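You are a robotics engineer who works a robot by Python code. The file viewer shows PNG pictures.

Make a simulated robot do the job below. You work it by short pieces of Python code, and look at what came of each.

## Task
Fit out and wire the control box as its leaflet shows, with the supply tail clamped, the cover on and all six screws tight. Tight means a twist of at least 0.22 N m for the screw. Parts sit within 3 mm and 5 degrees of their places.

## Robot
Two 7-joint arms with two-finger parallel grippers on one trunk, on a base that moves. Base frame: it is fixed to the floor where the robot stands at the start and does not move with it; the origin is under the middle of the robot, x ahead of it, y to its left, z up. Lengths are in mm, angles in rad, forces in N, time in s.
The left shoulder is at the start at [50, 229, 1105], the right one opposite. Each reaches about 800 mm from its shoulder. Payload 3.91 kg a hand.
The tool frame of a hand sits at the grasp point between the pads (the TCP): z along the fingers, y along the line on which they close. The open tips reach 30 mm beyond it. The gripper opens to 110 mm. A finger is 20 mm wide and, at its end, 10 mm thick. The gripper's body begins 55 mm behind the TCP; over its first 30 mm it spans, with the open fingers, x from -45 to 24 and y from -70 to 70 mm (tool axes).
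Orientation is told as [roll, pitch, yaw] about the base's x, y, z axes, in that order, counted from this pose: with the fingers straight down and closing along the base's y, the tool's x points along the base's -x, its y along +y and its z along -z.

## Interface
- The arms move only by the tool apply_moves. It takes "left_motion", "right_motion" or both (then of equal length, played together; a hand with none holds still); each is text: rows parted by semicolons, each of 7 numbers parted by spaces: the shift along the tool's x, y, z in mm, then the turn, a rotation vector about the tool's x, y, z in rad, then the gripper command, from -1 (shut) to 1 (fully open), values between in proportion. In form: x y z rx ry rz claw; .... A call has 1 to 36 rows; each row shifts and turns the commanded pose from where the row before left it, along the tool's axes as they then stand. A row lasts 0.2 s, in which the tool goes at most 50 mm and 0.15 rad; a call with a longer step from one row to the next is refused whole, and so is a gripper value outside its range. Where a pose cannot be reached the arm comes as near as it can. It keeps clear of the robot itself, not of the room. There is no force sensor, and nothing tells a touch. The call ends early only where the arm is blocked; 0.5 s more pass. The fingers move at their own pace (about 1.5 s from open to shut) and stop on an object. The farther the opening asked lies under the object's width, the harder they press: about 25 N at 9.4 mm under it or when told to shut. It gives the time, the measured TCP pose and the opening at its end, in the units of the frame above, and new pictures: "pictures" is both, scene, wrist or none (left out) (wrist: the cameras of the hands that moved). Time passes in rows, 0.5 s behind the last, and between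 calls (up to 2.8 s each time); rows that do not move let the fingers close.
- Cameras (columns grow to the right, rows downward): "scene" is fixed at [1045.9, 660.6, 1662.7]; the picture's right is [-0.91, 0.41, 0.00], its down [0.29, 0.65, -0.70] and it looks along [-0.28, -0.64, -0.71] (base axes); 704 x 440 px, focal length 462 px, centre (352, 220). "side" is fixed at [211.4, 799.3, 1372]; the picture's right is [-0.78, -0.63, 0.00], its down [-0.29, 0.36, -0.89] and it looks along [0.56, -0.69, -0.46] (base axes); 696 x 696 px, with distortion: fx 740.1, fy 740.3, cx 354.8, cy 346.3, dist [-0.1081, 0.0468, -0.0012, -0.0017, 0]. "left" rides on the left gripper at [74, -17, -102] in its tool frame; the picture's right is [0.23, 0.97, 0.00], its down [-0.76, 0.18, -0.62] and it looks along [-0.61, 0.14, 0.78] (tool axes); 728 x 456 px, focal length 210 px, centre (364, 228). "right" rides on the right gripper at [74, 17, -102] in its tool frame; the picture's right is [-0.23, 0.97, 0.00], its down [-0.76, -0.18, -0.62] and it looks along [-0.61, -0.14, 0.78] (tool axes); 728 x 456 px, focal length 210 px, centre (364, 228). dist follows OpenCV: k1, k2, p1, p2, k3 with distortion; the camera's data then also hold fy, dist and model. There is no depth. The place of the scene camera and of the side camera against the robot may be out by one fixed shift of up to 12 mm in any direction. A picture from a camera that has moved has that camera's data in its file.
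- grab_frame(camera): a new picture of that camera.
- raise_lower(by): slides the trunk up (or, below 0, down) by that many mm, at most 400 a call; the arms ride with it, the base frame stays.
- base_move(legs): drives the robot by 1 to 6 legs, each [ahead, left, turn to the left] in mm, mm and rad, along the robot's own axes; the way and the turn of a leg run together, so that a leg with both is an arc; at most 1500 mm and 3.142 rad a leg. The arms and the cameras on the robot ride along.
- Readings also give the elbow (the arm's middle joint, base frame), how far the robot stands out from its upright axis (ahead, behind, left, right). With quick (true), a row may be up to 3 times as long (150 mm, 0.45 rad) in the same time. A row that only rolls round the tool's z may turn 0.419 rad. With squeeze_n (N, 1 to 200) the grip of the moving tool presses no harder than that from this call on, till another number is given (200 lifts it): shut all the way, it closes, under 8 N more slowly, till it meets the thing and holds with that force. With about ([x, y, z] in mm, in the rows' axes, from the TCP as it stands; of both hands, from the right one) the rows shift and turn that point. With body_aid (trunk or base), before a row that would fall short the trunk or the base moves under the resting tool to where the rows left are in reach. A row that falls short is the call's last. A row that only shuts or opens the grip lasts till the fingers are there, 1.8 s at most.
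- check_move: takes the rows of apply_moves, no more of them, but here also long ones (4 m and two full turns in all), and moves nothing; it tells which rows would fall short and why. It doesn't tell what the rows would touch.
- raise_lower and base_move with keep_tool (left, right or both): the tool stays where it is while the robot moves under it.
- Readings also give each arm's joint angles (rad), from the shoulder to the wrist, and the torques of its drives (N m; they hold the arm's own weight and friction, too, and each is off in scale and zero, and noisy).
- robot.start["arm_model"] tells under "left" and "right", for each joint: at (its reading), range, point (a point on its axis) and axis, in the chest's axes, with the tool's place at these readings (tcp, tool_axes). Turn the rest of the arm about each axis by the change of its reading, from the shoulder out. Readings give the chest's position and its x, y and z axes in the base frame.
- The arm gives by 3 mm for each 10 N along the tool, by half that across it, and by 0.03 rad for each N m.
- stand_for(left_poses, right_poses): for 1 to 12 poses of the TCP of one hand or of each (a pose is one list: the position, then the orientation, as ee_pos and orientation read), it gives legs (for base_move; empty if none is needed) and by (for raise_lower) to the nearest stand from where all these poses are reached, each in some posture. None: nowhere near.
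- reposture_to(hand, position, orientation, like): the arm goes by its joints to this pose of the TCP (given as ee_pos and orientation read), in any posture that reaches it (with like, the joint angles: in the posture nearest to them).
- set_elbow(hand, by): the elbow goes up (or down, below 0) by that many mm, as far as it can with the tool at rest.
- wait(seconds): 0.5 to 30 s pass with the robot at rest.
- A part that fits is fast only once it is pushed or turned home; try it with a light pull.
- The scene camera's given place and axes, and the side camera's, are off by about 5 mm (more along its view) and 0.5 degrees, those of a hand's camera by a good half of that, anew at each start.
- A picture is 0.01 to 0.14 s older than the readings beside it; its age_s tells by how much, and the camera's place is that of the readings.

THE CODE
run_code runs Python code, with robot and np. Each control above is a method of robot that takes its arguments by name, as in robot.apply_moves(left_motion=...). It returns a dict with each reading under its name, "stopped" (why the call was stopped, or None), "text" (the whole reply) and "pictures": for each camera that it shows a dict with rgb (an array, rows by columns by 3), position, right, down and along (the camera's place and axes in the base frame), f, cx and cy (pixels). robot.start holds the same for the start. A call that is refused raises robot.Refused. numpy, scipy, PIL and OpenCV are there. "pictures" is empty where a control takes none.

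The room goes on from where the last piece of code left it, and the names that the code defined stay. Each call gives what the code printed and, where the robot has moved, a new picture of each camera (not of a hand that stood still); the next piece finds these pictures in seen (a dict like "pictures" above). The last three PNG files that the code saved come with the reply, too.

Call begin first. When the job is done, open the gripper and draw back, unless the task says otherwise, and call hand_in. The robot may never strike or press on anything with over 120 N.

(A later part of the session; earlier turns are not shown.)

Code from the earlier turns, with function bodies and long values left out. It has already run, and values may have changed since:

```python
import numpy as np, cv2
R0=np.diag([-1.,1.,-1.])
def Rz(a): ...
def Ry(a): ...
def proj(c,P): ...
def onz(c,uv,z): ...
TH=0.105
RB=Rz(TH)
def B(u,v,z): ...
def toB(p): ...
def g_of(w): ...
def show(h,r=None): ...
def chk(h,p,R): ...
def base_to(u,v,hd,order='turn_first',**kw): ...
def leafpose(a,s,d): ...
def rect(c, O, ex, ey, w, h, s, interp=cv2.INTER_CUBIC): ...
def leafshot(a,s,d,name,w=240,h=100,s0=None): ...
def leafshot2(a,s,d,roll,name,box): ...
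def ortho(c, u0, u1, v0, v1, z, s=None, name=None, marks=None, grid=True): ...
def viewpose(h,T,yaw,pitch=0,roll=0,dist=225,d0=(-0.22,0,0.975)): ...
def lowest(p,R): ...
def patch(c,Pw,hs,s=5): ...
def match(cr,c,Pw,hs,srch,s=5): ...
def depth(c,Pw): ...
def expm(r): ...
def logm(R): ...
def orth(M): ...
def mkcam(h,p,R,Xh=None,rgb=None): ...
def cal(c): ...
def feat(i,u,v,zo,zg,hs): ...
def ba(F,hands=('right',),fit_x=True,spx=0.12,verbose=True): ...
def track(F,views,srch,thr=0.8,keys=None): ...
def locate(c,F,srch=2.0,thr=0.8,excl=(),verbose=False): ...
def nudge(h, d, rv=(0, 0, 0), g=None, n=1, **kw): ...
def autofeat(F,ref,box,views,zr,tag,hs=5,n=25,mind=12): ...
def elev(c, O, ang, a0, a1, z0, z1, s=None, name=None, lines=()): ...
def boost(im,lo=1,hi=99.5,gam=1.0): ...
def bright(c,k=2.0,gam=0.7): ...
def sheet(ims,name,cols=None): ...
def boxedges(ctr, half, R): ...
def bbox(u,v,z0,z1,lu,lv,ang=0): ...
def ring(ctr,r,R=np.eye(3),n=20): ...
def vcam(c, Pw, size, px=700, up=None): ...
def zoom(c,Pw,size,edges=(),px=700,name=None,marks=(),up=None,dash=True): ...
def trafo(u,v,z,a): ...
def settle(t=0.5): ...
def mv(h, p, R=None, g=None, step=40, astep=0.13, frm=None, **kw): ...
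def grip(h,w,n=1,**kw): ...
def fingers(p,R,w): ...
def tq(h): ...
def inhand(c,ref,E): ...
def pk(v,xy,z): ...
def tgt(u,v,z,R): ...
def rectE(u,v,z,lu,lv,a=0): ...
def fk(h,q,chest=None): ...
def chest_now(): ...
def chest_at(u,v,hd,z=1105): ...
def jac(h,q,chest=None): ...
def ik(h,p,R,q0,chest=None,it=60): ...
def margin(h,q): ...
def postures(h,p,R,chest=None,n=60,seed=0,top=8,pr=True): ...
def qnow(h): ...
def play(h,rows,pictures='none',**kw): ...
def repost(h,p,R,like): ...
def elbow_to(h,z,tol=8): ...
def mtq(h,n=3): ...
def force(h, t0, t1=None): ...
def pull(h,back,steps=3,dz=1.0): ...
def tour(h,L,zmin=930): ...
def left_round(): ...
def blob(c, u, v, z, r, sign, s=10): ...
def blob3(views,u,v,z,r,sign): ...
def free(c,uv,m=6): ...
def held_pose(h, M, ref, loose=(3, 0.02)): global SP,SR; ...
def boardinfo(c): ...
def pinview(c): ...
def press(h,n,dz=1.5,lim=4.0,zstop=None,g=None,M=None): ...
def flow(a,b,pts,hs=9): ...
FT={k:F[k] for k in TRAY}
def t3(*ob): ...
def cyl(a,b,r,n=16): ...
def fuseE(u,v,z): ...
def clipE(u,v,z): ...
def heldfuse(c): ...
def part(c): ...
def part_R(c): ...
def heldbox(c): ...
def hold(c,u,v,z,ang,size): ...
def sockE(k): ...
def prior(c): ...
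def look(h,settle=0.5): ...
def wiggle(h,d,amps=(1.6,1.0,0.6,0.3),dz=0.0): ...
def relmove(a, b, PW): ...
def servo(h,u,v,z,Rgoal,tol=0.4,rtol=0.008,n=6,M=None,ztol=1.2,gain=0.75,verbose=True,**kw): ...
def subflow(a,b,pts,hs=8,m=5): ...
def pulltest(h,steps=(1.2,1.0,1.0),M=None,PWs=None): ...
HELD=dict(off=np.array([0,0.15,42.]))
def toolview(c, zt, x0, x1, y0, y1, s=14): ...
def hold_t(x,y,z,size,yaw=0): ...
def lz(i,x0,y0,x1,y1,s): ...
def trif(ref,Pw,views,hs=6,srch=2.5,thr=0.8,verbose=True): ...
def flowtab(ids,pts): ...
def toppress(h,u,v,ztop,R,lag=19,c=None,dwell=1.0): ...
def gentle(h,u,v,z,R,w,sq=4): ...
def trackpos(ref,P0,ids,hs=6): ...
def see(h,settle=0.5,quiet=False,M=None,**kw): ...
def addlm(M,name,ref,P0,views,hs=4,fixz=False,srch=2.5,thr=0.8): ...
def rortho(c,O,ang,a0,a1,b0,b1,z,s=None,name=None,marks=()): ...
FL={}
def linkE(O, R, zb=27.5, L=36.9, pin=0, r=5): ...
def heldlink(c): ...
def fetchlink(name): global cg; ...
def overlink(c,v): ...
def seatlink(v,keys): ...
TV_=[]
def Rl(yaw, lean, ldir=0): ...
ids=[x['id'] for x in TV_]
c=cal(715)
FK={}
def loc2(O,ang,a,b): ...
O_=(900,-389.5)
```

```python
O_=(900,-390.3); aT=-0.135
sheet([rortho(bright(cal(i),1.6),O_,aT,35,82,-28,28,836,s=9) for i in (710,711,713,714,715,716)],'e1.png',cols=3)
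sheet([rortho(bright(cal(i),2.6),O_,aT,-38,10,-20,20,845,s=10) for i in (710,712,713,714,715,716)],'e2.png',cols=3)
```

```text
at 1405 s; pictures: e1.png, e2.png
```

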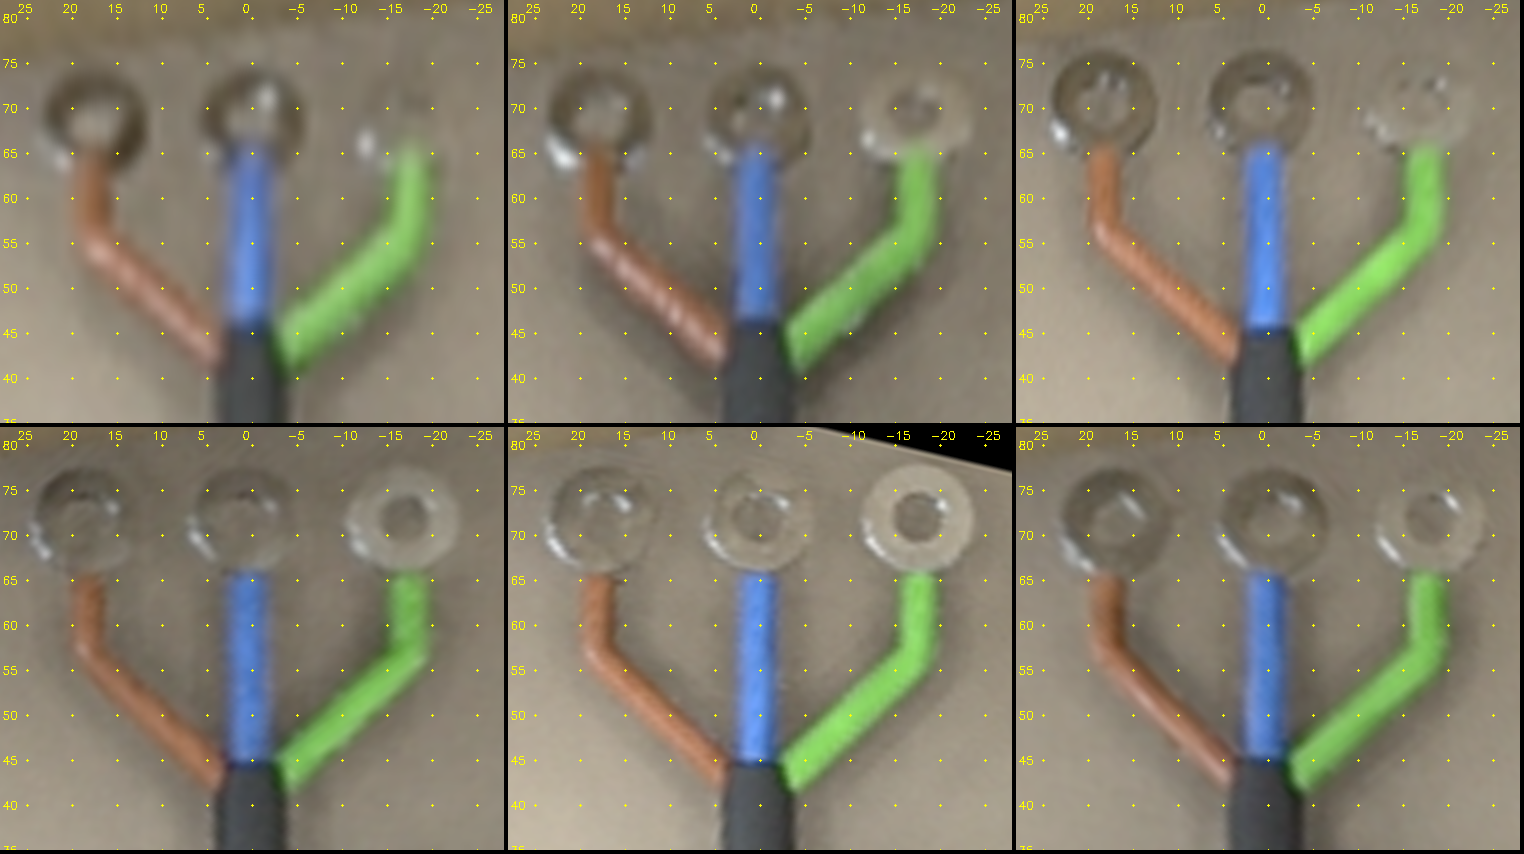

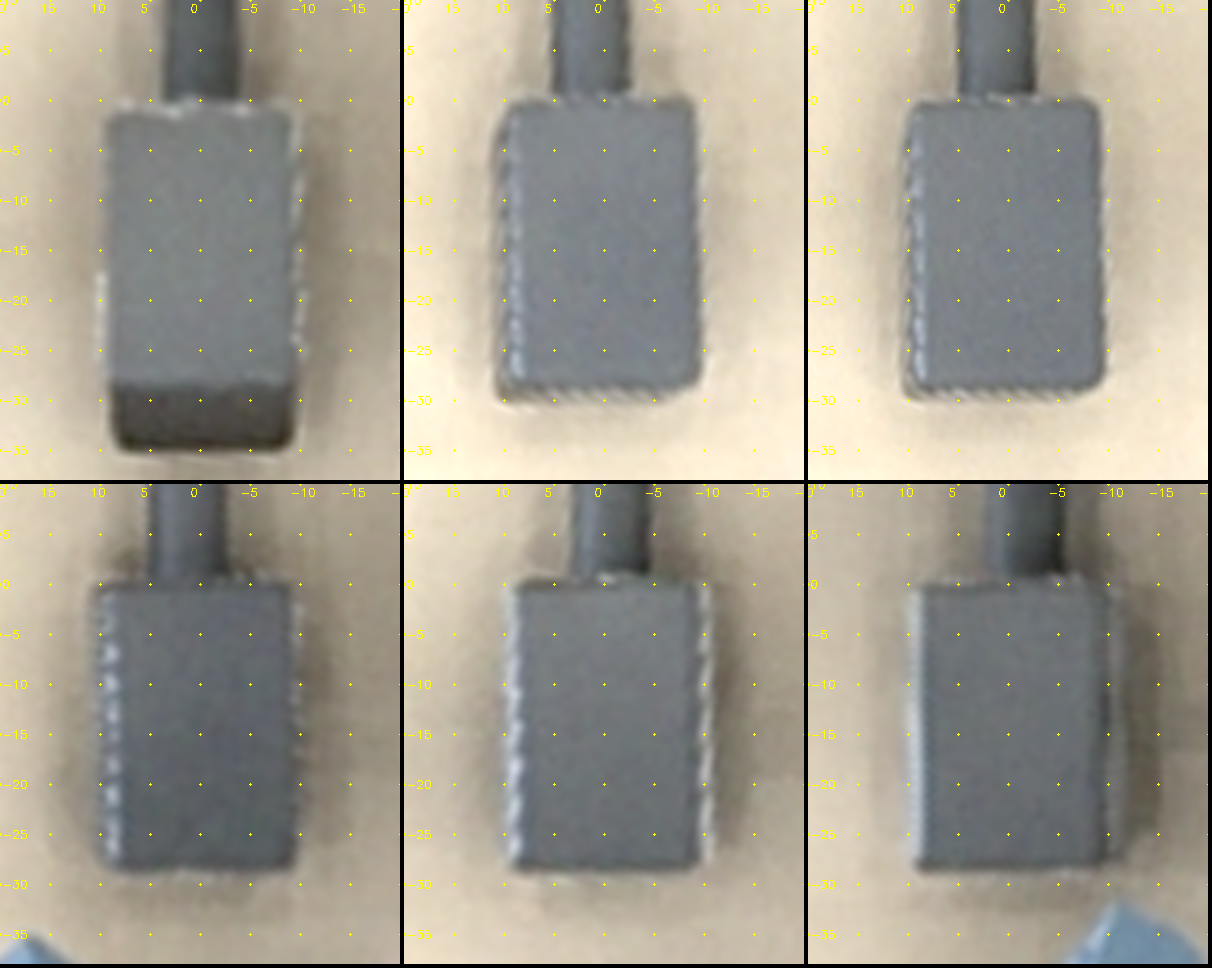

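```python
RT0=Rz(TH+aT)@Ry(0.064); OT0=B(*loc2(O_,aT,72.3,0),831.3)
def tailE(O,R):
    E=boxedges(O+R@np.array([-88,0,2.1]),(15,10,7),R)
    for b in(-18,0,18):
        E+=ring(O+R@np.array([0,b,1.0]),6,R,16)+ring(O+R@np.array([0,b,1.0]),2.7,R,10)
        V=[O+R@np.array(p) for p in [(-6,b,2.1),(-16,b,2.1),(-30,0,2.1),(-73,0,2.1)]]; E+=list(zip(V[:-1],V[1:]))
    return E
Rrel=Ry(-0.2)@Rz(-np.pi)@R0; tiprel=np.array([-101.3,0,-3.7]); prel=tiprel-31*Rrel[:,2]
Rpk=RT0@Rrel; ppk=OT0+RT0@prel
OT1=B(625.8,-121.8,852.9); Rpl=RB@Rrel; ppl=OT1+RB@prel
print(toB(ppk),toB(ppl))
mv('right',ppk+[0,0,45],Rpk,g=g_of(34)); c=see('right',M=FK); show('right')
print(chk('right',ppk,Rpk)['text'][:200]); print(chk('right',ppl,Rpl)['text'][:200])
sheet([zoom(bright(cal(i),1.6),B(920,-392,838),130,[tailE(OT0,RT0),fingers(ppk,Rpk,24)],px=900) for i in (713,c['id'])],'e1.png')
```

```text
[ 867.07010707 -385.82725949  864.80010367] [ 518.34125075 -121.8         879.58206391]
view 717 tcp [ 866.55 -385.77  910.14] ori [-0.0043  0.1355  3.0041] w 34.3 lm 10/11 med 0.16 dev [ 0.01  0.29 -0.17]
right uvz [ 866.7 -385.4  911.3] ori [-0.004  0.135  3.003] w 34.3 q [ 1.47  0.46 -1.28  0.72 -1.86  1.53  0.38] el [ 546. -436. 1079.] t 1407.3 stop None
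every row is in reach
every row is in reach
at 1407 s; pictures: scene, right, side, e1.png
```

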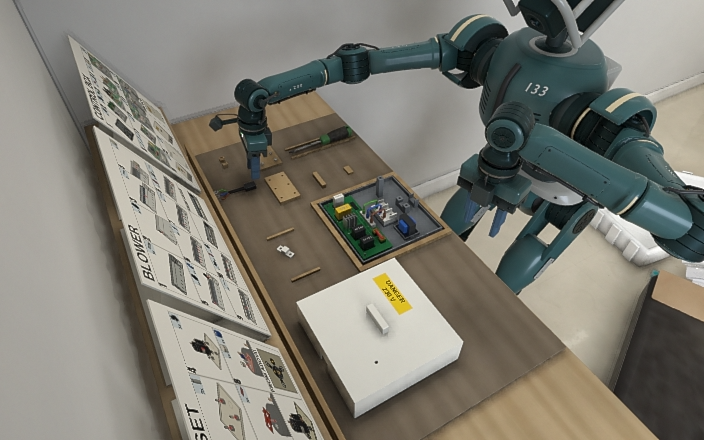

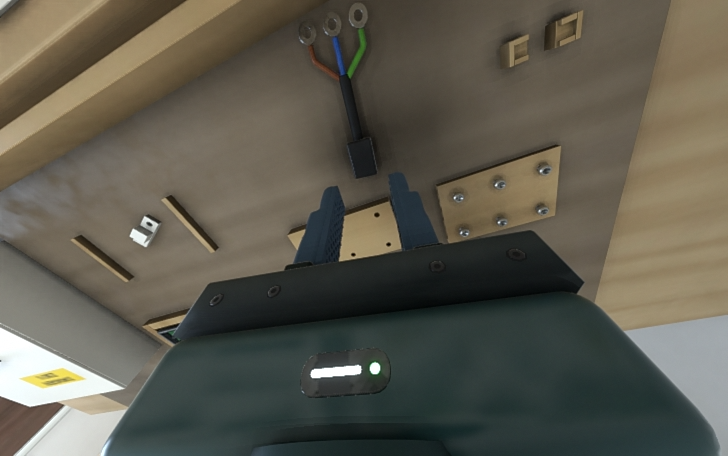

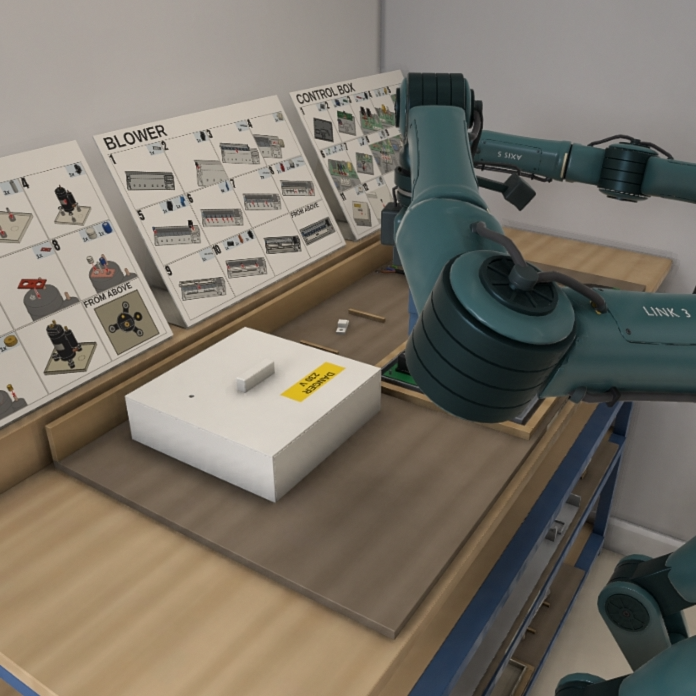

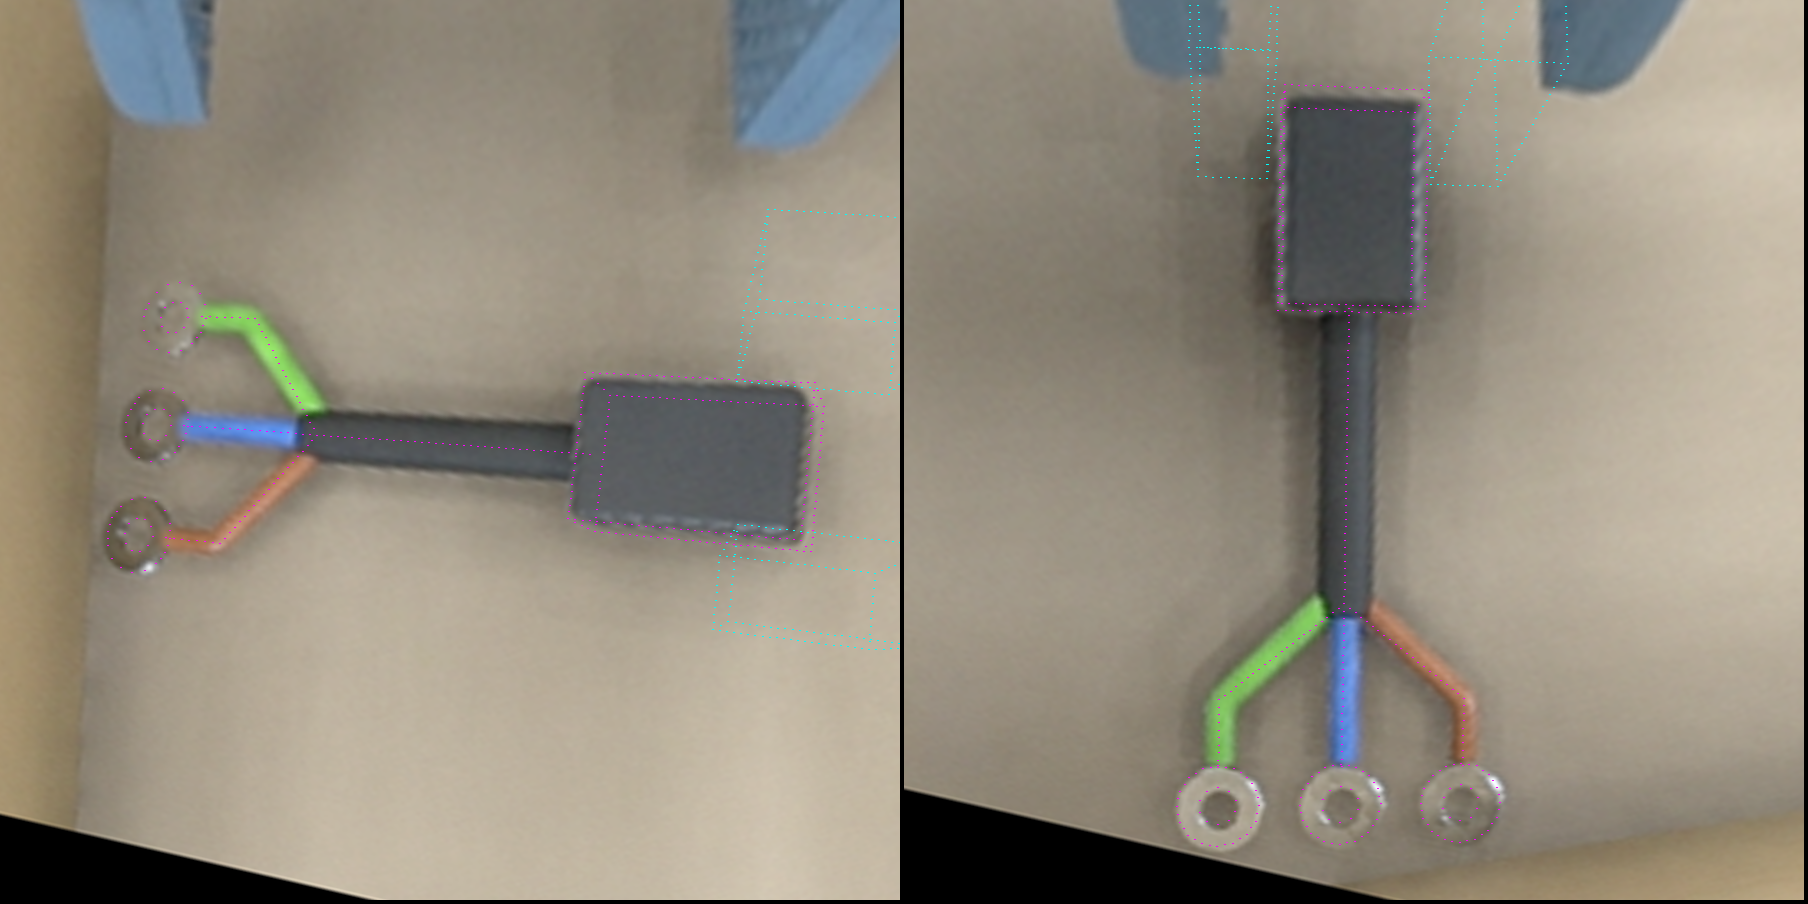

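```python
def tailE(O,R):
    E=boxedges(O+R@np.array([-87,0,2.1]),(14,10,7),R)
    for b in(-18,0,18):
        E+=ring(O+R@np.array([0,b,1.0]),6,R,16)+ring(O+R@np.array([0,b,1.0]),2.7,R,10)
        V=[O+R@np.array(p) for p in [(-6,b,2.1),(-16,b,2.1),(-30,0,2.1),(-73,0,2.1)]]; E+=list(zip(V[:-1],V[1:]))
    return E
tiprel=np.array([-100.8,0,-3.3]); prel=tiprel-31*Rrel[:,2]; ppk=OT0+RT0@prel
mv('right',ppk+[0,0,12],Rpk,frm=c); c=see('right',M=FK)
mv('right',ppk,Rpk,frm=c); c=see('right',M=FK); print('err',toB(c['tcp']-ppk).round(2))
im1=zoom(bright(c,1.6),B(915,-392,838),130,[tailE(OT0,RT0)],px=900)
print(grip('right',0,squeeze_n=200)); settle(); c=see('right',M=FL); cg=c
im2=zoom(bright(c,1.6),B(915,-392,838),130,[tailE(OT0,RT0)],px=900)
sheet([im1,im2],'e1.png')
```

```text
view 718 tcp [ 867.19 -385.86  877.58] ori [0.0069 0.1394 3.0053] w 34.3 lm 7/10 med 0.44 dev [ 0.01  0.47 -0.02]
view 719 tcp [ 867.71 -385.18  865.43] ori [0.0005 0.1333 3.0108] w 34.3 lm 5/9 med 0.29 dev [0.04 0.6  0.43]
err [0.12 0.72 0.26]
19.1
view 720 tcp [ 867.36 -386.06  865.36] ori [0.0004 0.1331 3.011 ] w 19.1 lm 1/1 med 0.03 dev [-0.38 -0.32  0.31]
at 1411 s; pictures: scene, right, side, e1.png
```

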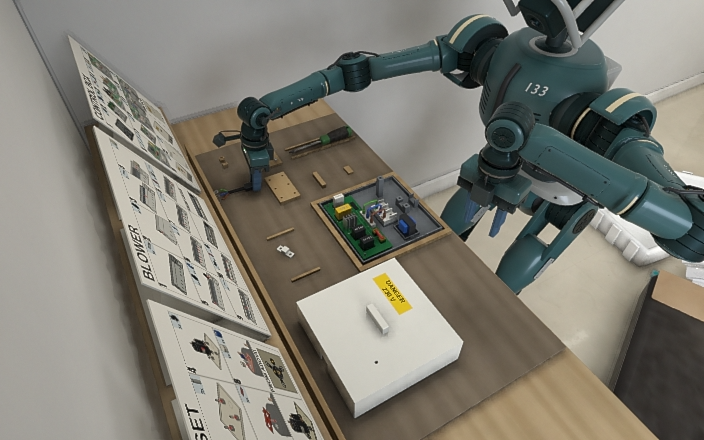

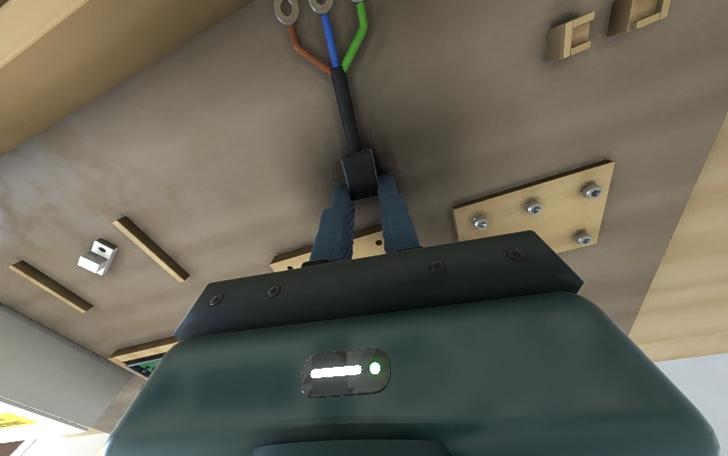

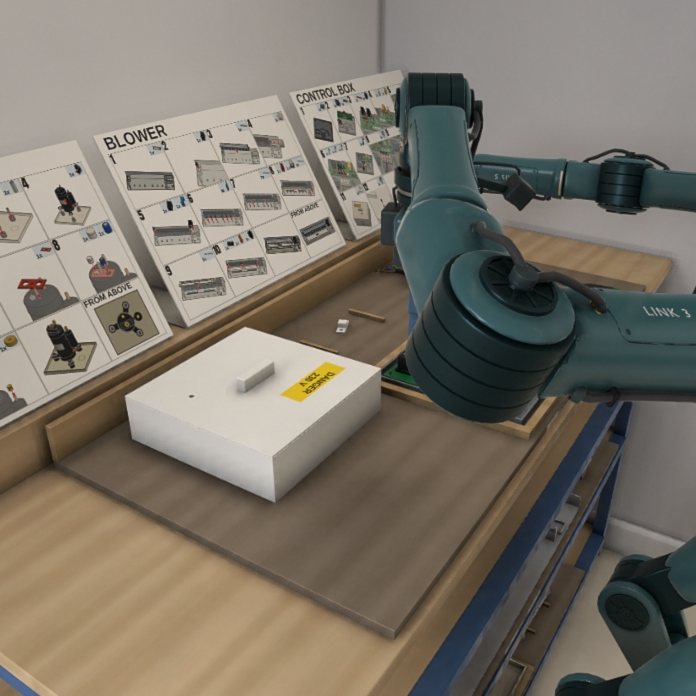

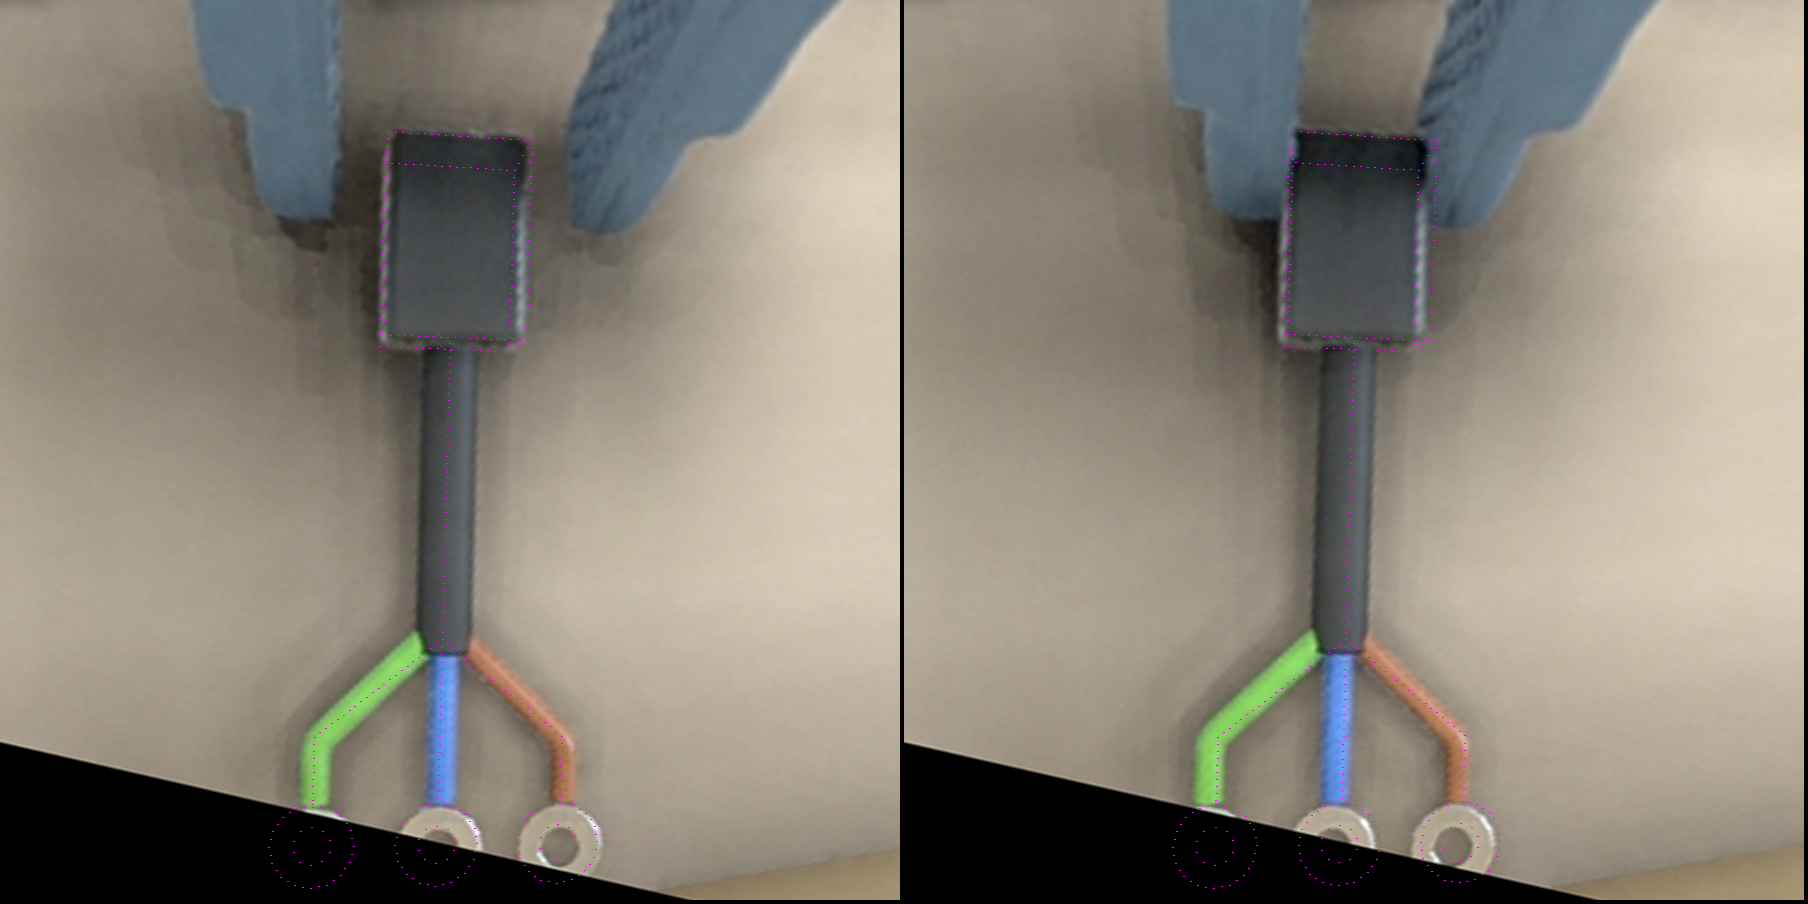

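```python
c19=cal(719)
HELD.clear(); HELD.update(off=c19['R'].T@(OT0-c19['tcp']),Rp=c19['R'].T@RT0,size=(1,1,1)); print(HELD)
def heldtail(c): return tailE(c['tcp']+c['R']@HELD['off'],part_R(c))
nudge('right',(-6,1,14),n=4); nudge('right',(-20,0,50),n=3); c=see('right',M={})
Pc=c['tcp']+c['R']@(HELD['off']+HELD['Rp']@np.array([-50,0,0]))
im1=zoom(bright(c,1.6),Pc,130,[heldtail(c)],px=900)
Rpl=RB@HELD['Rp'].T
mv('right',B(700,-300,985),Rpl,frm=c); mv('right',tgt(625.8,-121.8,925,Rpl),Rpl); c=see('right'); show('right')
Pc=c['tcp']+c['R']@(HELD['off']+HELD['Rp']@np.array([-50,0,0]))
im2=zoom(bright(c,1.6),Pc,130,[heldtail(c)],px=900)
sheet([im1,im2],'e1.png')
```

```text
{'off': array([99.51180896,  1.14741425, 47.78230203]), 'Rp': array([[ 0.98058588,  0.0041971 ,  0.19604518],
       [ 0.00413293, -0.99999119,  0.00073645],
       [ 0.19604655,  0.00008809, -0.98059459]]), 'size': (1, 1, 1)}
view 721 tcp [ 842.25 -386.04  928.44] ori [-0.0008  0.1319  3.0103] w 19.1 
view 722 tcp [ 517.52 -122.28  950.53] ori [ 0.0004  0.1975 -3.1394] w 19.1 lm 5/6 med 0.24 dev [-1.06  0.93 -0.16]
right uvz [ 519.7 -123.   951.3] ori [ 0.001  0.198 -3.141] w 19.1 q [ 1.56  0.38 -1.45  2.26 -1.7   1.73  1.87] el [ 557. -411. 1106.] t 1418.8 stop None
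at 1419 s; pictures: scene, right, side, e1.png
```

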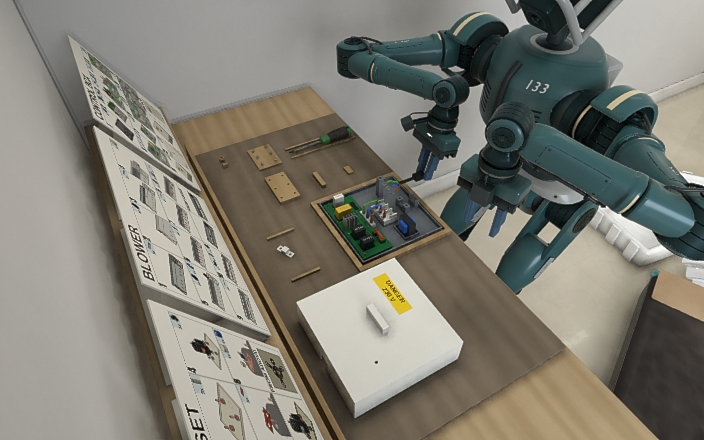

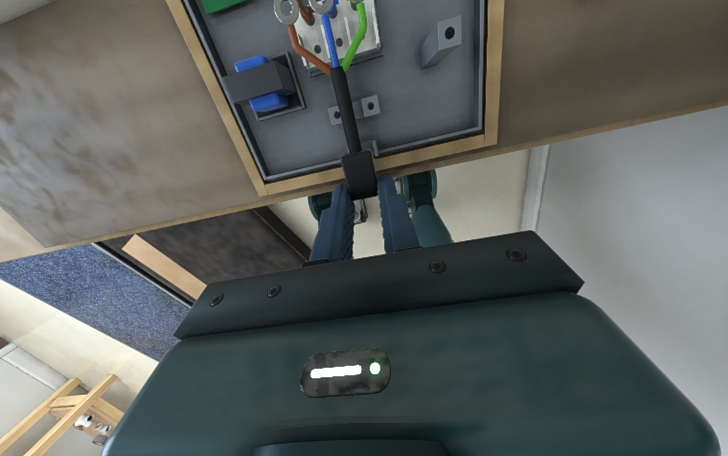

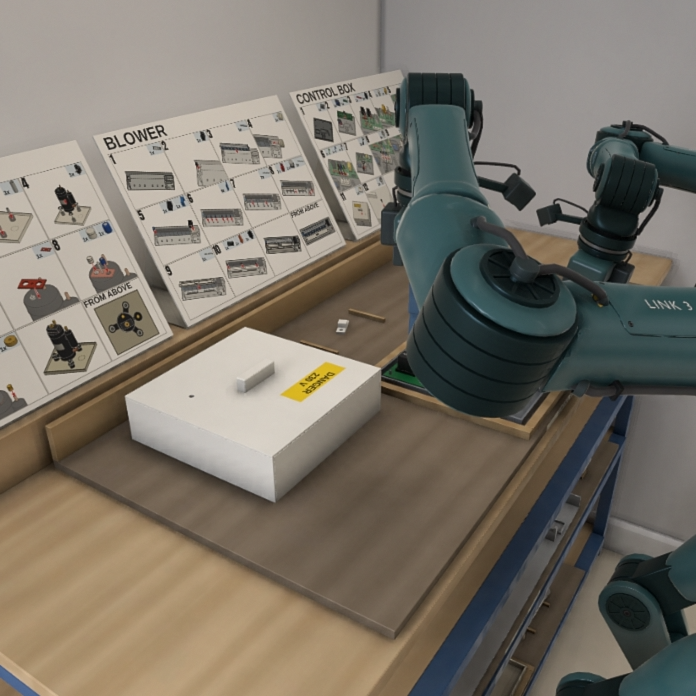

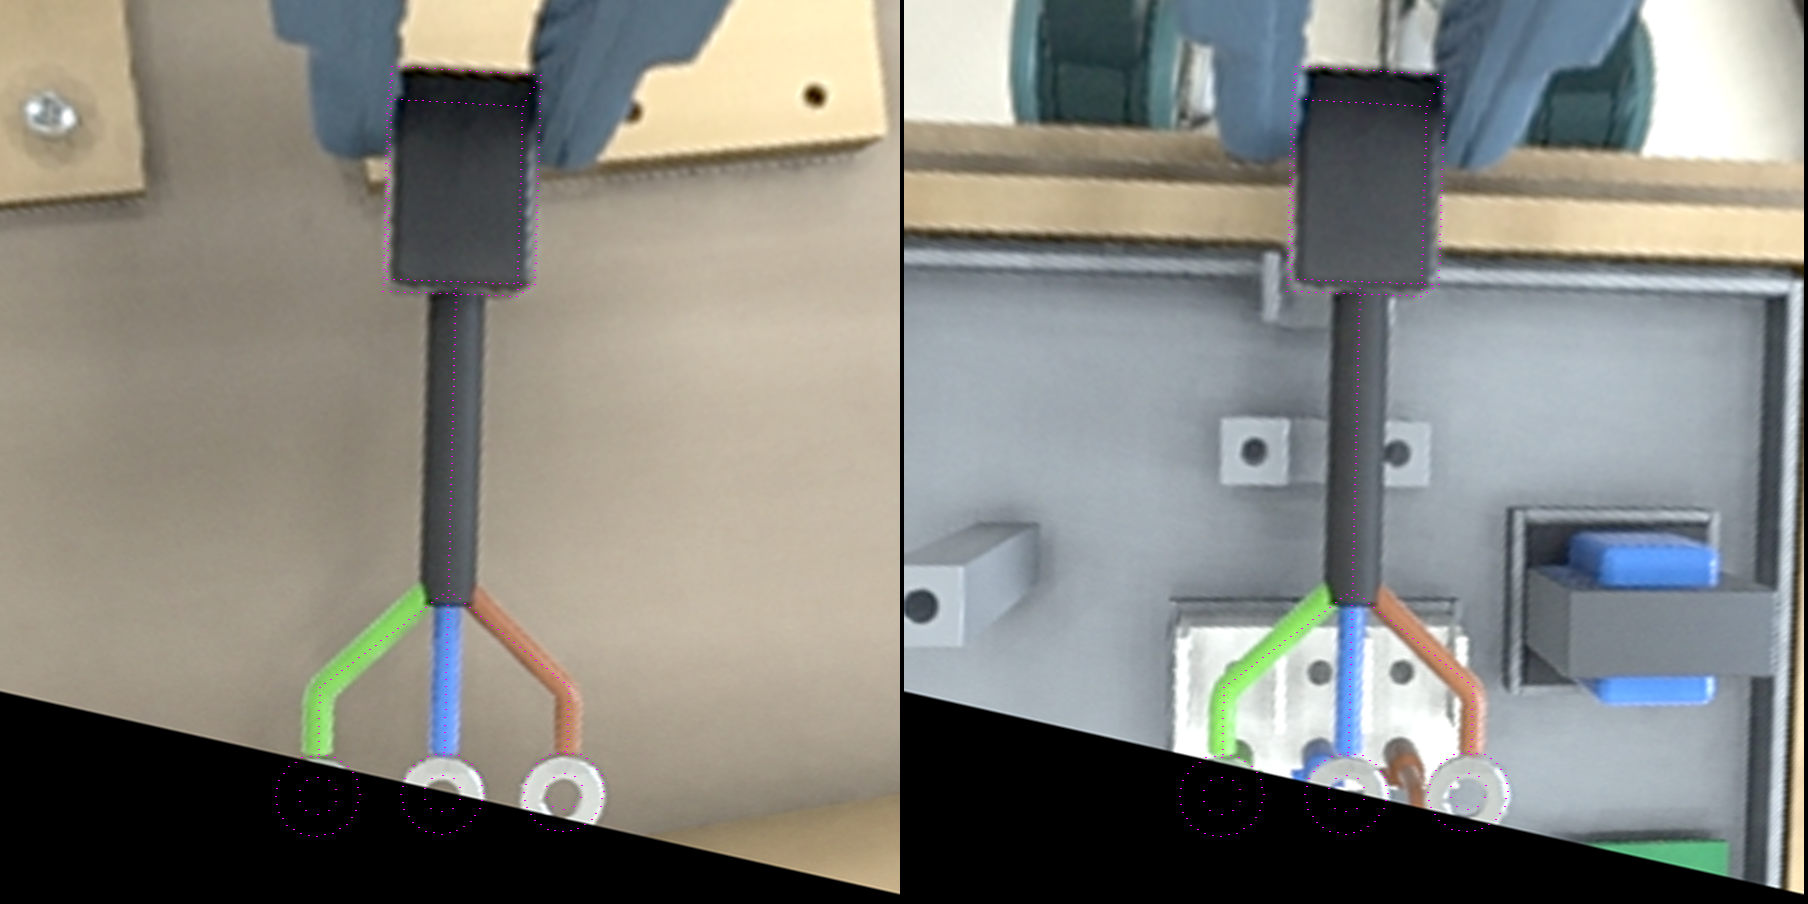

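```python
for k in ('s1','s2','s3','tr15_8'): FT[k]['dead']=True
sheet([ortho(bright(cal(709),1.4),525,660,-245,0,846,s=5.5),ortho(bright(cal(708),1.4),525,660,-245,0,846,s=5.5)],'e1.png',cols=1)
```

```text
at 1419 s; pictures: e1.png
```

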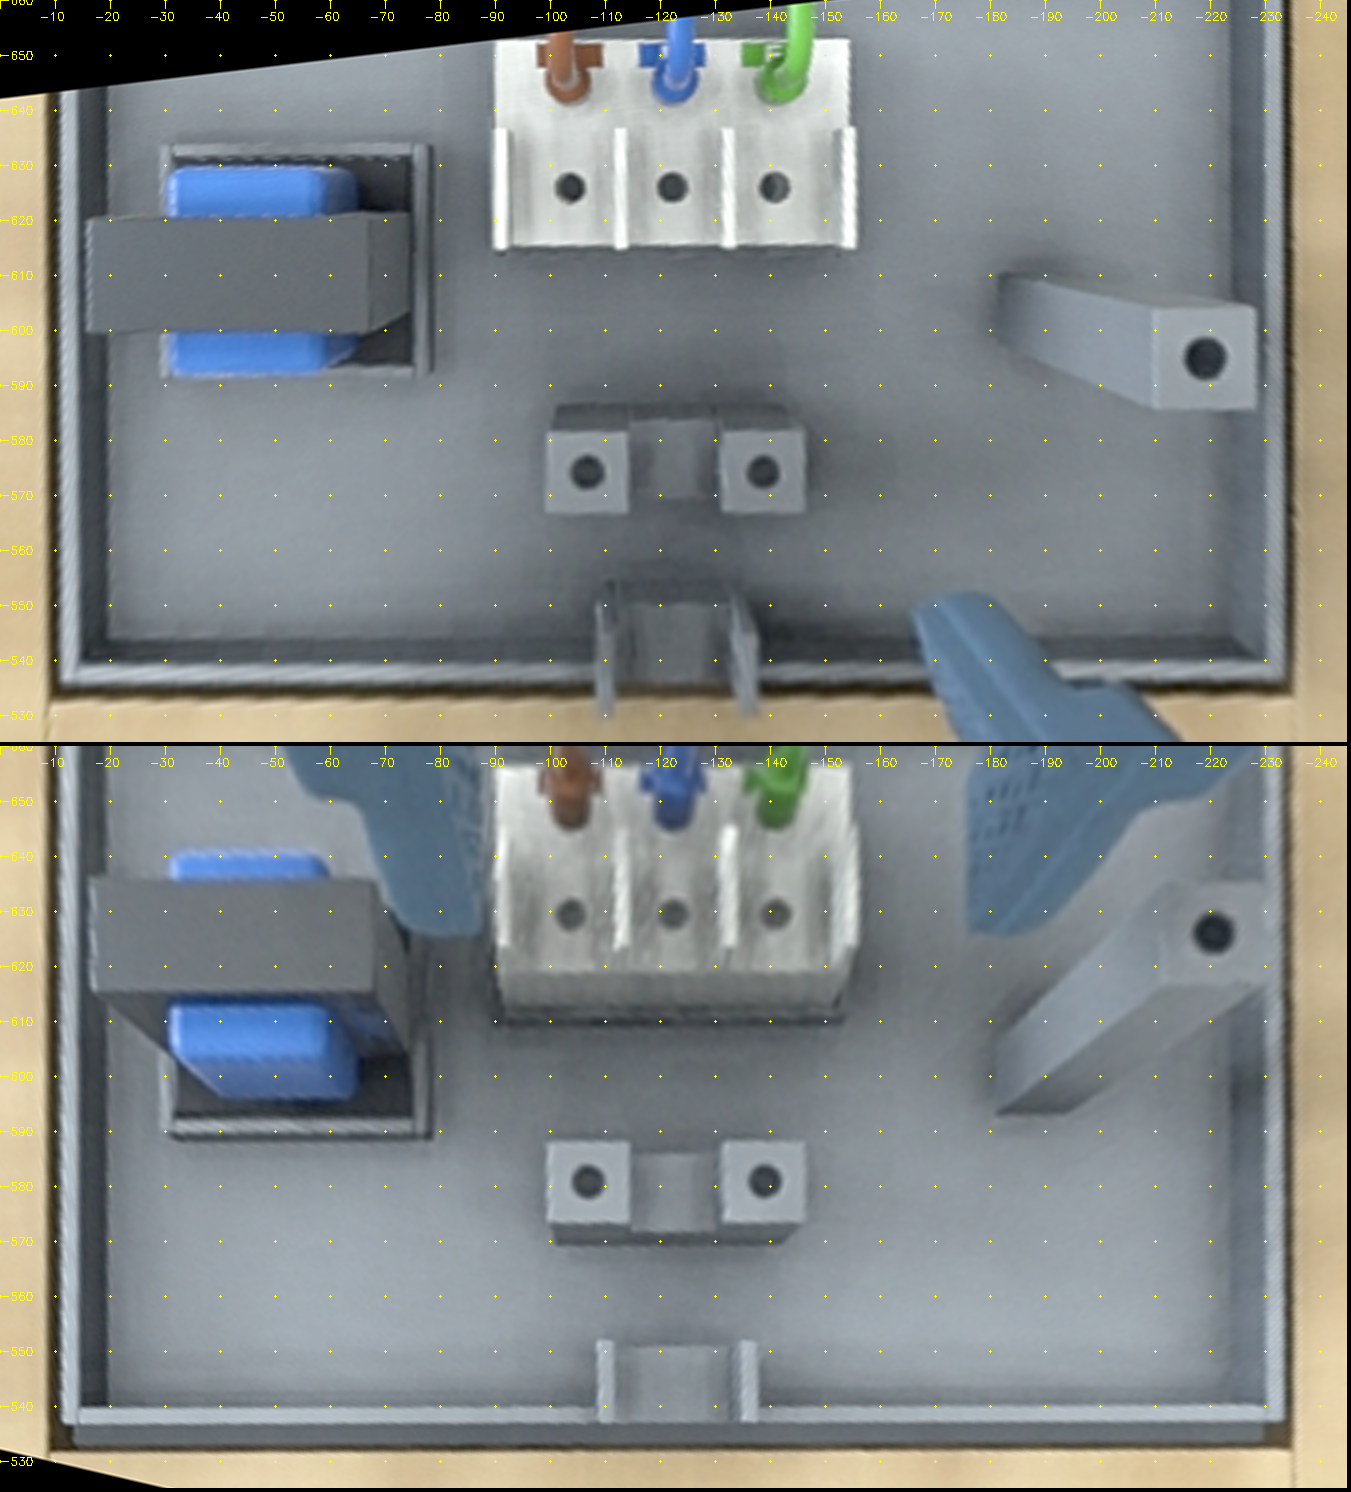

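```python
vs=[707,708,709,722,706,592,590,589,531,567,566]
def at_z(ref,uu,vv,zo,zg): return tuple(toB(onz(cal(ref),proj(cal(ref),B(uu,vv,zo))[0],zg)))
addlm(FT,'fc_l',709,at_z(709,538,-13,846,847),vs,hs=4,thr=0.7)
addlm(FT,'fc_r',709,at_z(709,538,-231,846,847),vs,hs=4,thr=0.7)
addlm(FT,'ts_1',709,at_z(709,592.5,-77,846,841),vs,hs=4,thr=0.75)
addlm(FT,'ts_2',709,at_z(709,633,-77,846,841),vs,hs=4,thr=0.75)
addlm(FT,'bl',709,at_z(709,567.5,-99.5,846,859),vs,hs=3,thr=0.75)
addlm(FT,'br',709,at_z(709,567.5,-146,846,859),vs,hs=3,thr=0.75)
addlm(FT,'tm_l',709,at_z(709,615.5,-91,846,857),vs,hs=3.5,thr=0.75)
addlm(FT,'tm_r',709,at_z(709,615.5,-154.5,846,857),vs,hs=3.5,thr=0.75)
c=see('right')
```

```text
fc_l [538.48 -12.91 846.12] [709, 708, 722, 592, 567, 566] [0.44 0.37 0.1  0.24 0.09 0.17]
fc_r [ 538.43 -230.41  846.7 ] [709, 707, 708, 722] [0.15 0.3  0.19 0.08]
ts_1 [592.11 -76.66 843.94] [709, 707, 708, 722, 706, 592, 590, 589, 531, 566] [0.06 0.59 0.28 0.1  0.55 0.99 0.37 0.37 0.46 2.04]
ts_2 [633.28 -76.21 842.48] [709, 707, 722, 706, 592, 590, 589, 567, 566] [0.18 0.15 0.11 0.09 0.16 0.12 0.05 0.16 0.23]
bl [ 571.72 -100.43  858.85] [709, 707, 708, 722, 706, 590, 589, 531, 567, 566] [0.27 0.11 0.11 0.09 0.12 0.88 0.07 0.18 0.2  0.19]
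br [ 571.69 -143.64  858.95] [709, 707, 708, 722, 706, 592, 590, 589, 531] [0.28 0.13 0.19 0.25 0.1  0.14 0.2  0.22 0.08]
tm_l [616.28 -92.85 861.89] [709, 707, 722, 706, 592, 590, 589] [0.12 0.56 0.28 0.14 0.12 1.09 0.23]
tm_r [ 616.33 -151.05  862.19] [709, 707, 722, 706, 592, 590, 589] [0.07 0.2  0.19 0.18 0.13 0.23 0.11]
view 723 tcp [ 517.63 -122.26  950.58] ori [ 0.0006  0.1982 -3.1398] w 19.1 lm 9/11 med 0.14 dev [-1.    1.02 -0.11]
at 1419 s; pictures: scene, side
```

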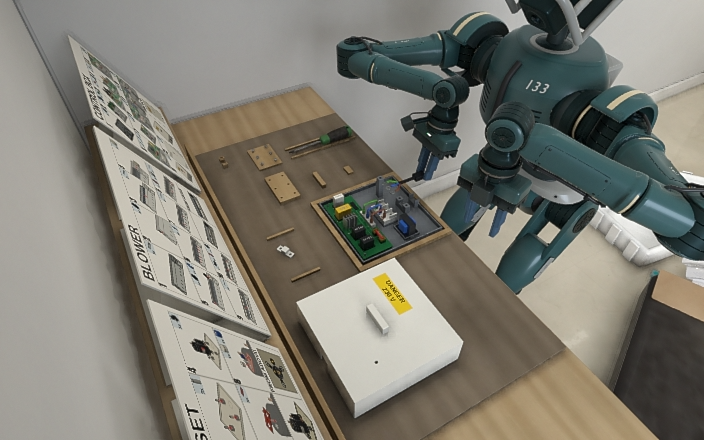

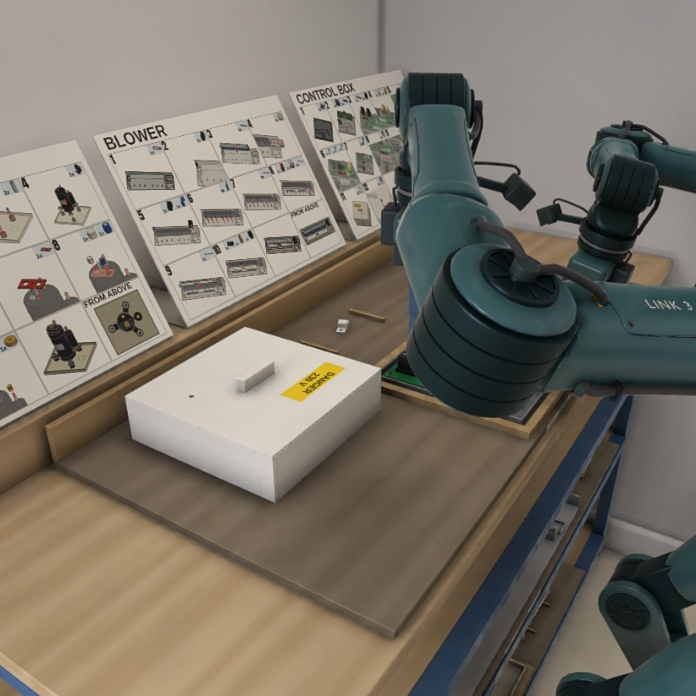

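```python
FT['ts_1']['dead']=True
offR=HELD['off'].copy(); HELD['off']=offR+HELD['Rp']@np.array([-82,0,-4.9])
def heldtail(c): return tailE(c['tcp']+c['R']@offR,part_R(c))
u,v=543.8,-121.85
mv('right',tgt(u,v,885,Rpl),Rpl,frm=c); c=see('right')
mv('right',tgt(u,v,874,Rpl),Rpl,frm=c)
c=servo('right',u,v,864,Rpl,rtol=0.006,tol=0.35,n=10)
nE=rectE(544,-110,861,14,3)+rectE(544,-133.8,861,14,3)+sum([ring(B(625.8,vv,852.9),2.75) for vv in(-103.8,-121.8,-139.8)],[])
print(toB(c['tcp']+c['R']@offR))
zoom(bright(c,1.4),B(578,v,860),120,[heldtail(c),nE],px=1100,name='e1.png');
```

```text
view 724 tcp [ 519.75 -121.87  916.61] ori [-0.0003  0.198  -3.1308] w 19.1 lm 8/10 med 0.17 dev [-0.12  0.71 -0.26]
  servo it 9 err [-0.84 -0.31 -0.57] [-0.0003  0.0011  0.002 ] lm 8/9 med 0.21 dev [-0.26  1.44  0.38]
[ 626.63808011 -121.70119769  869.56246334]
at 1431 s; pictures: scene, right, side, e1.png
```

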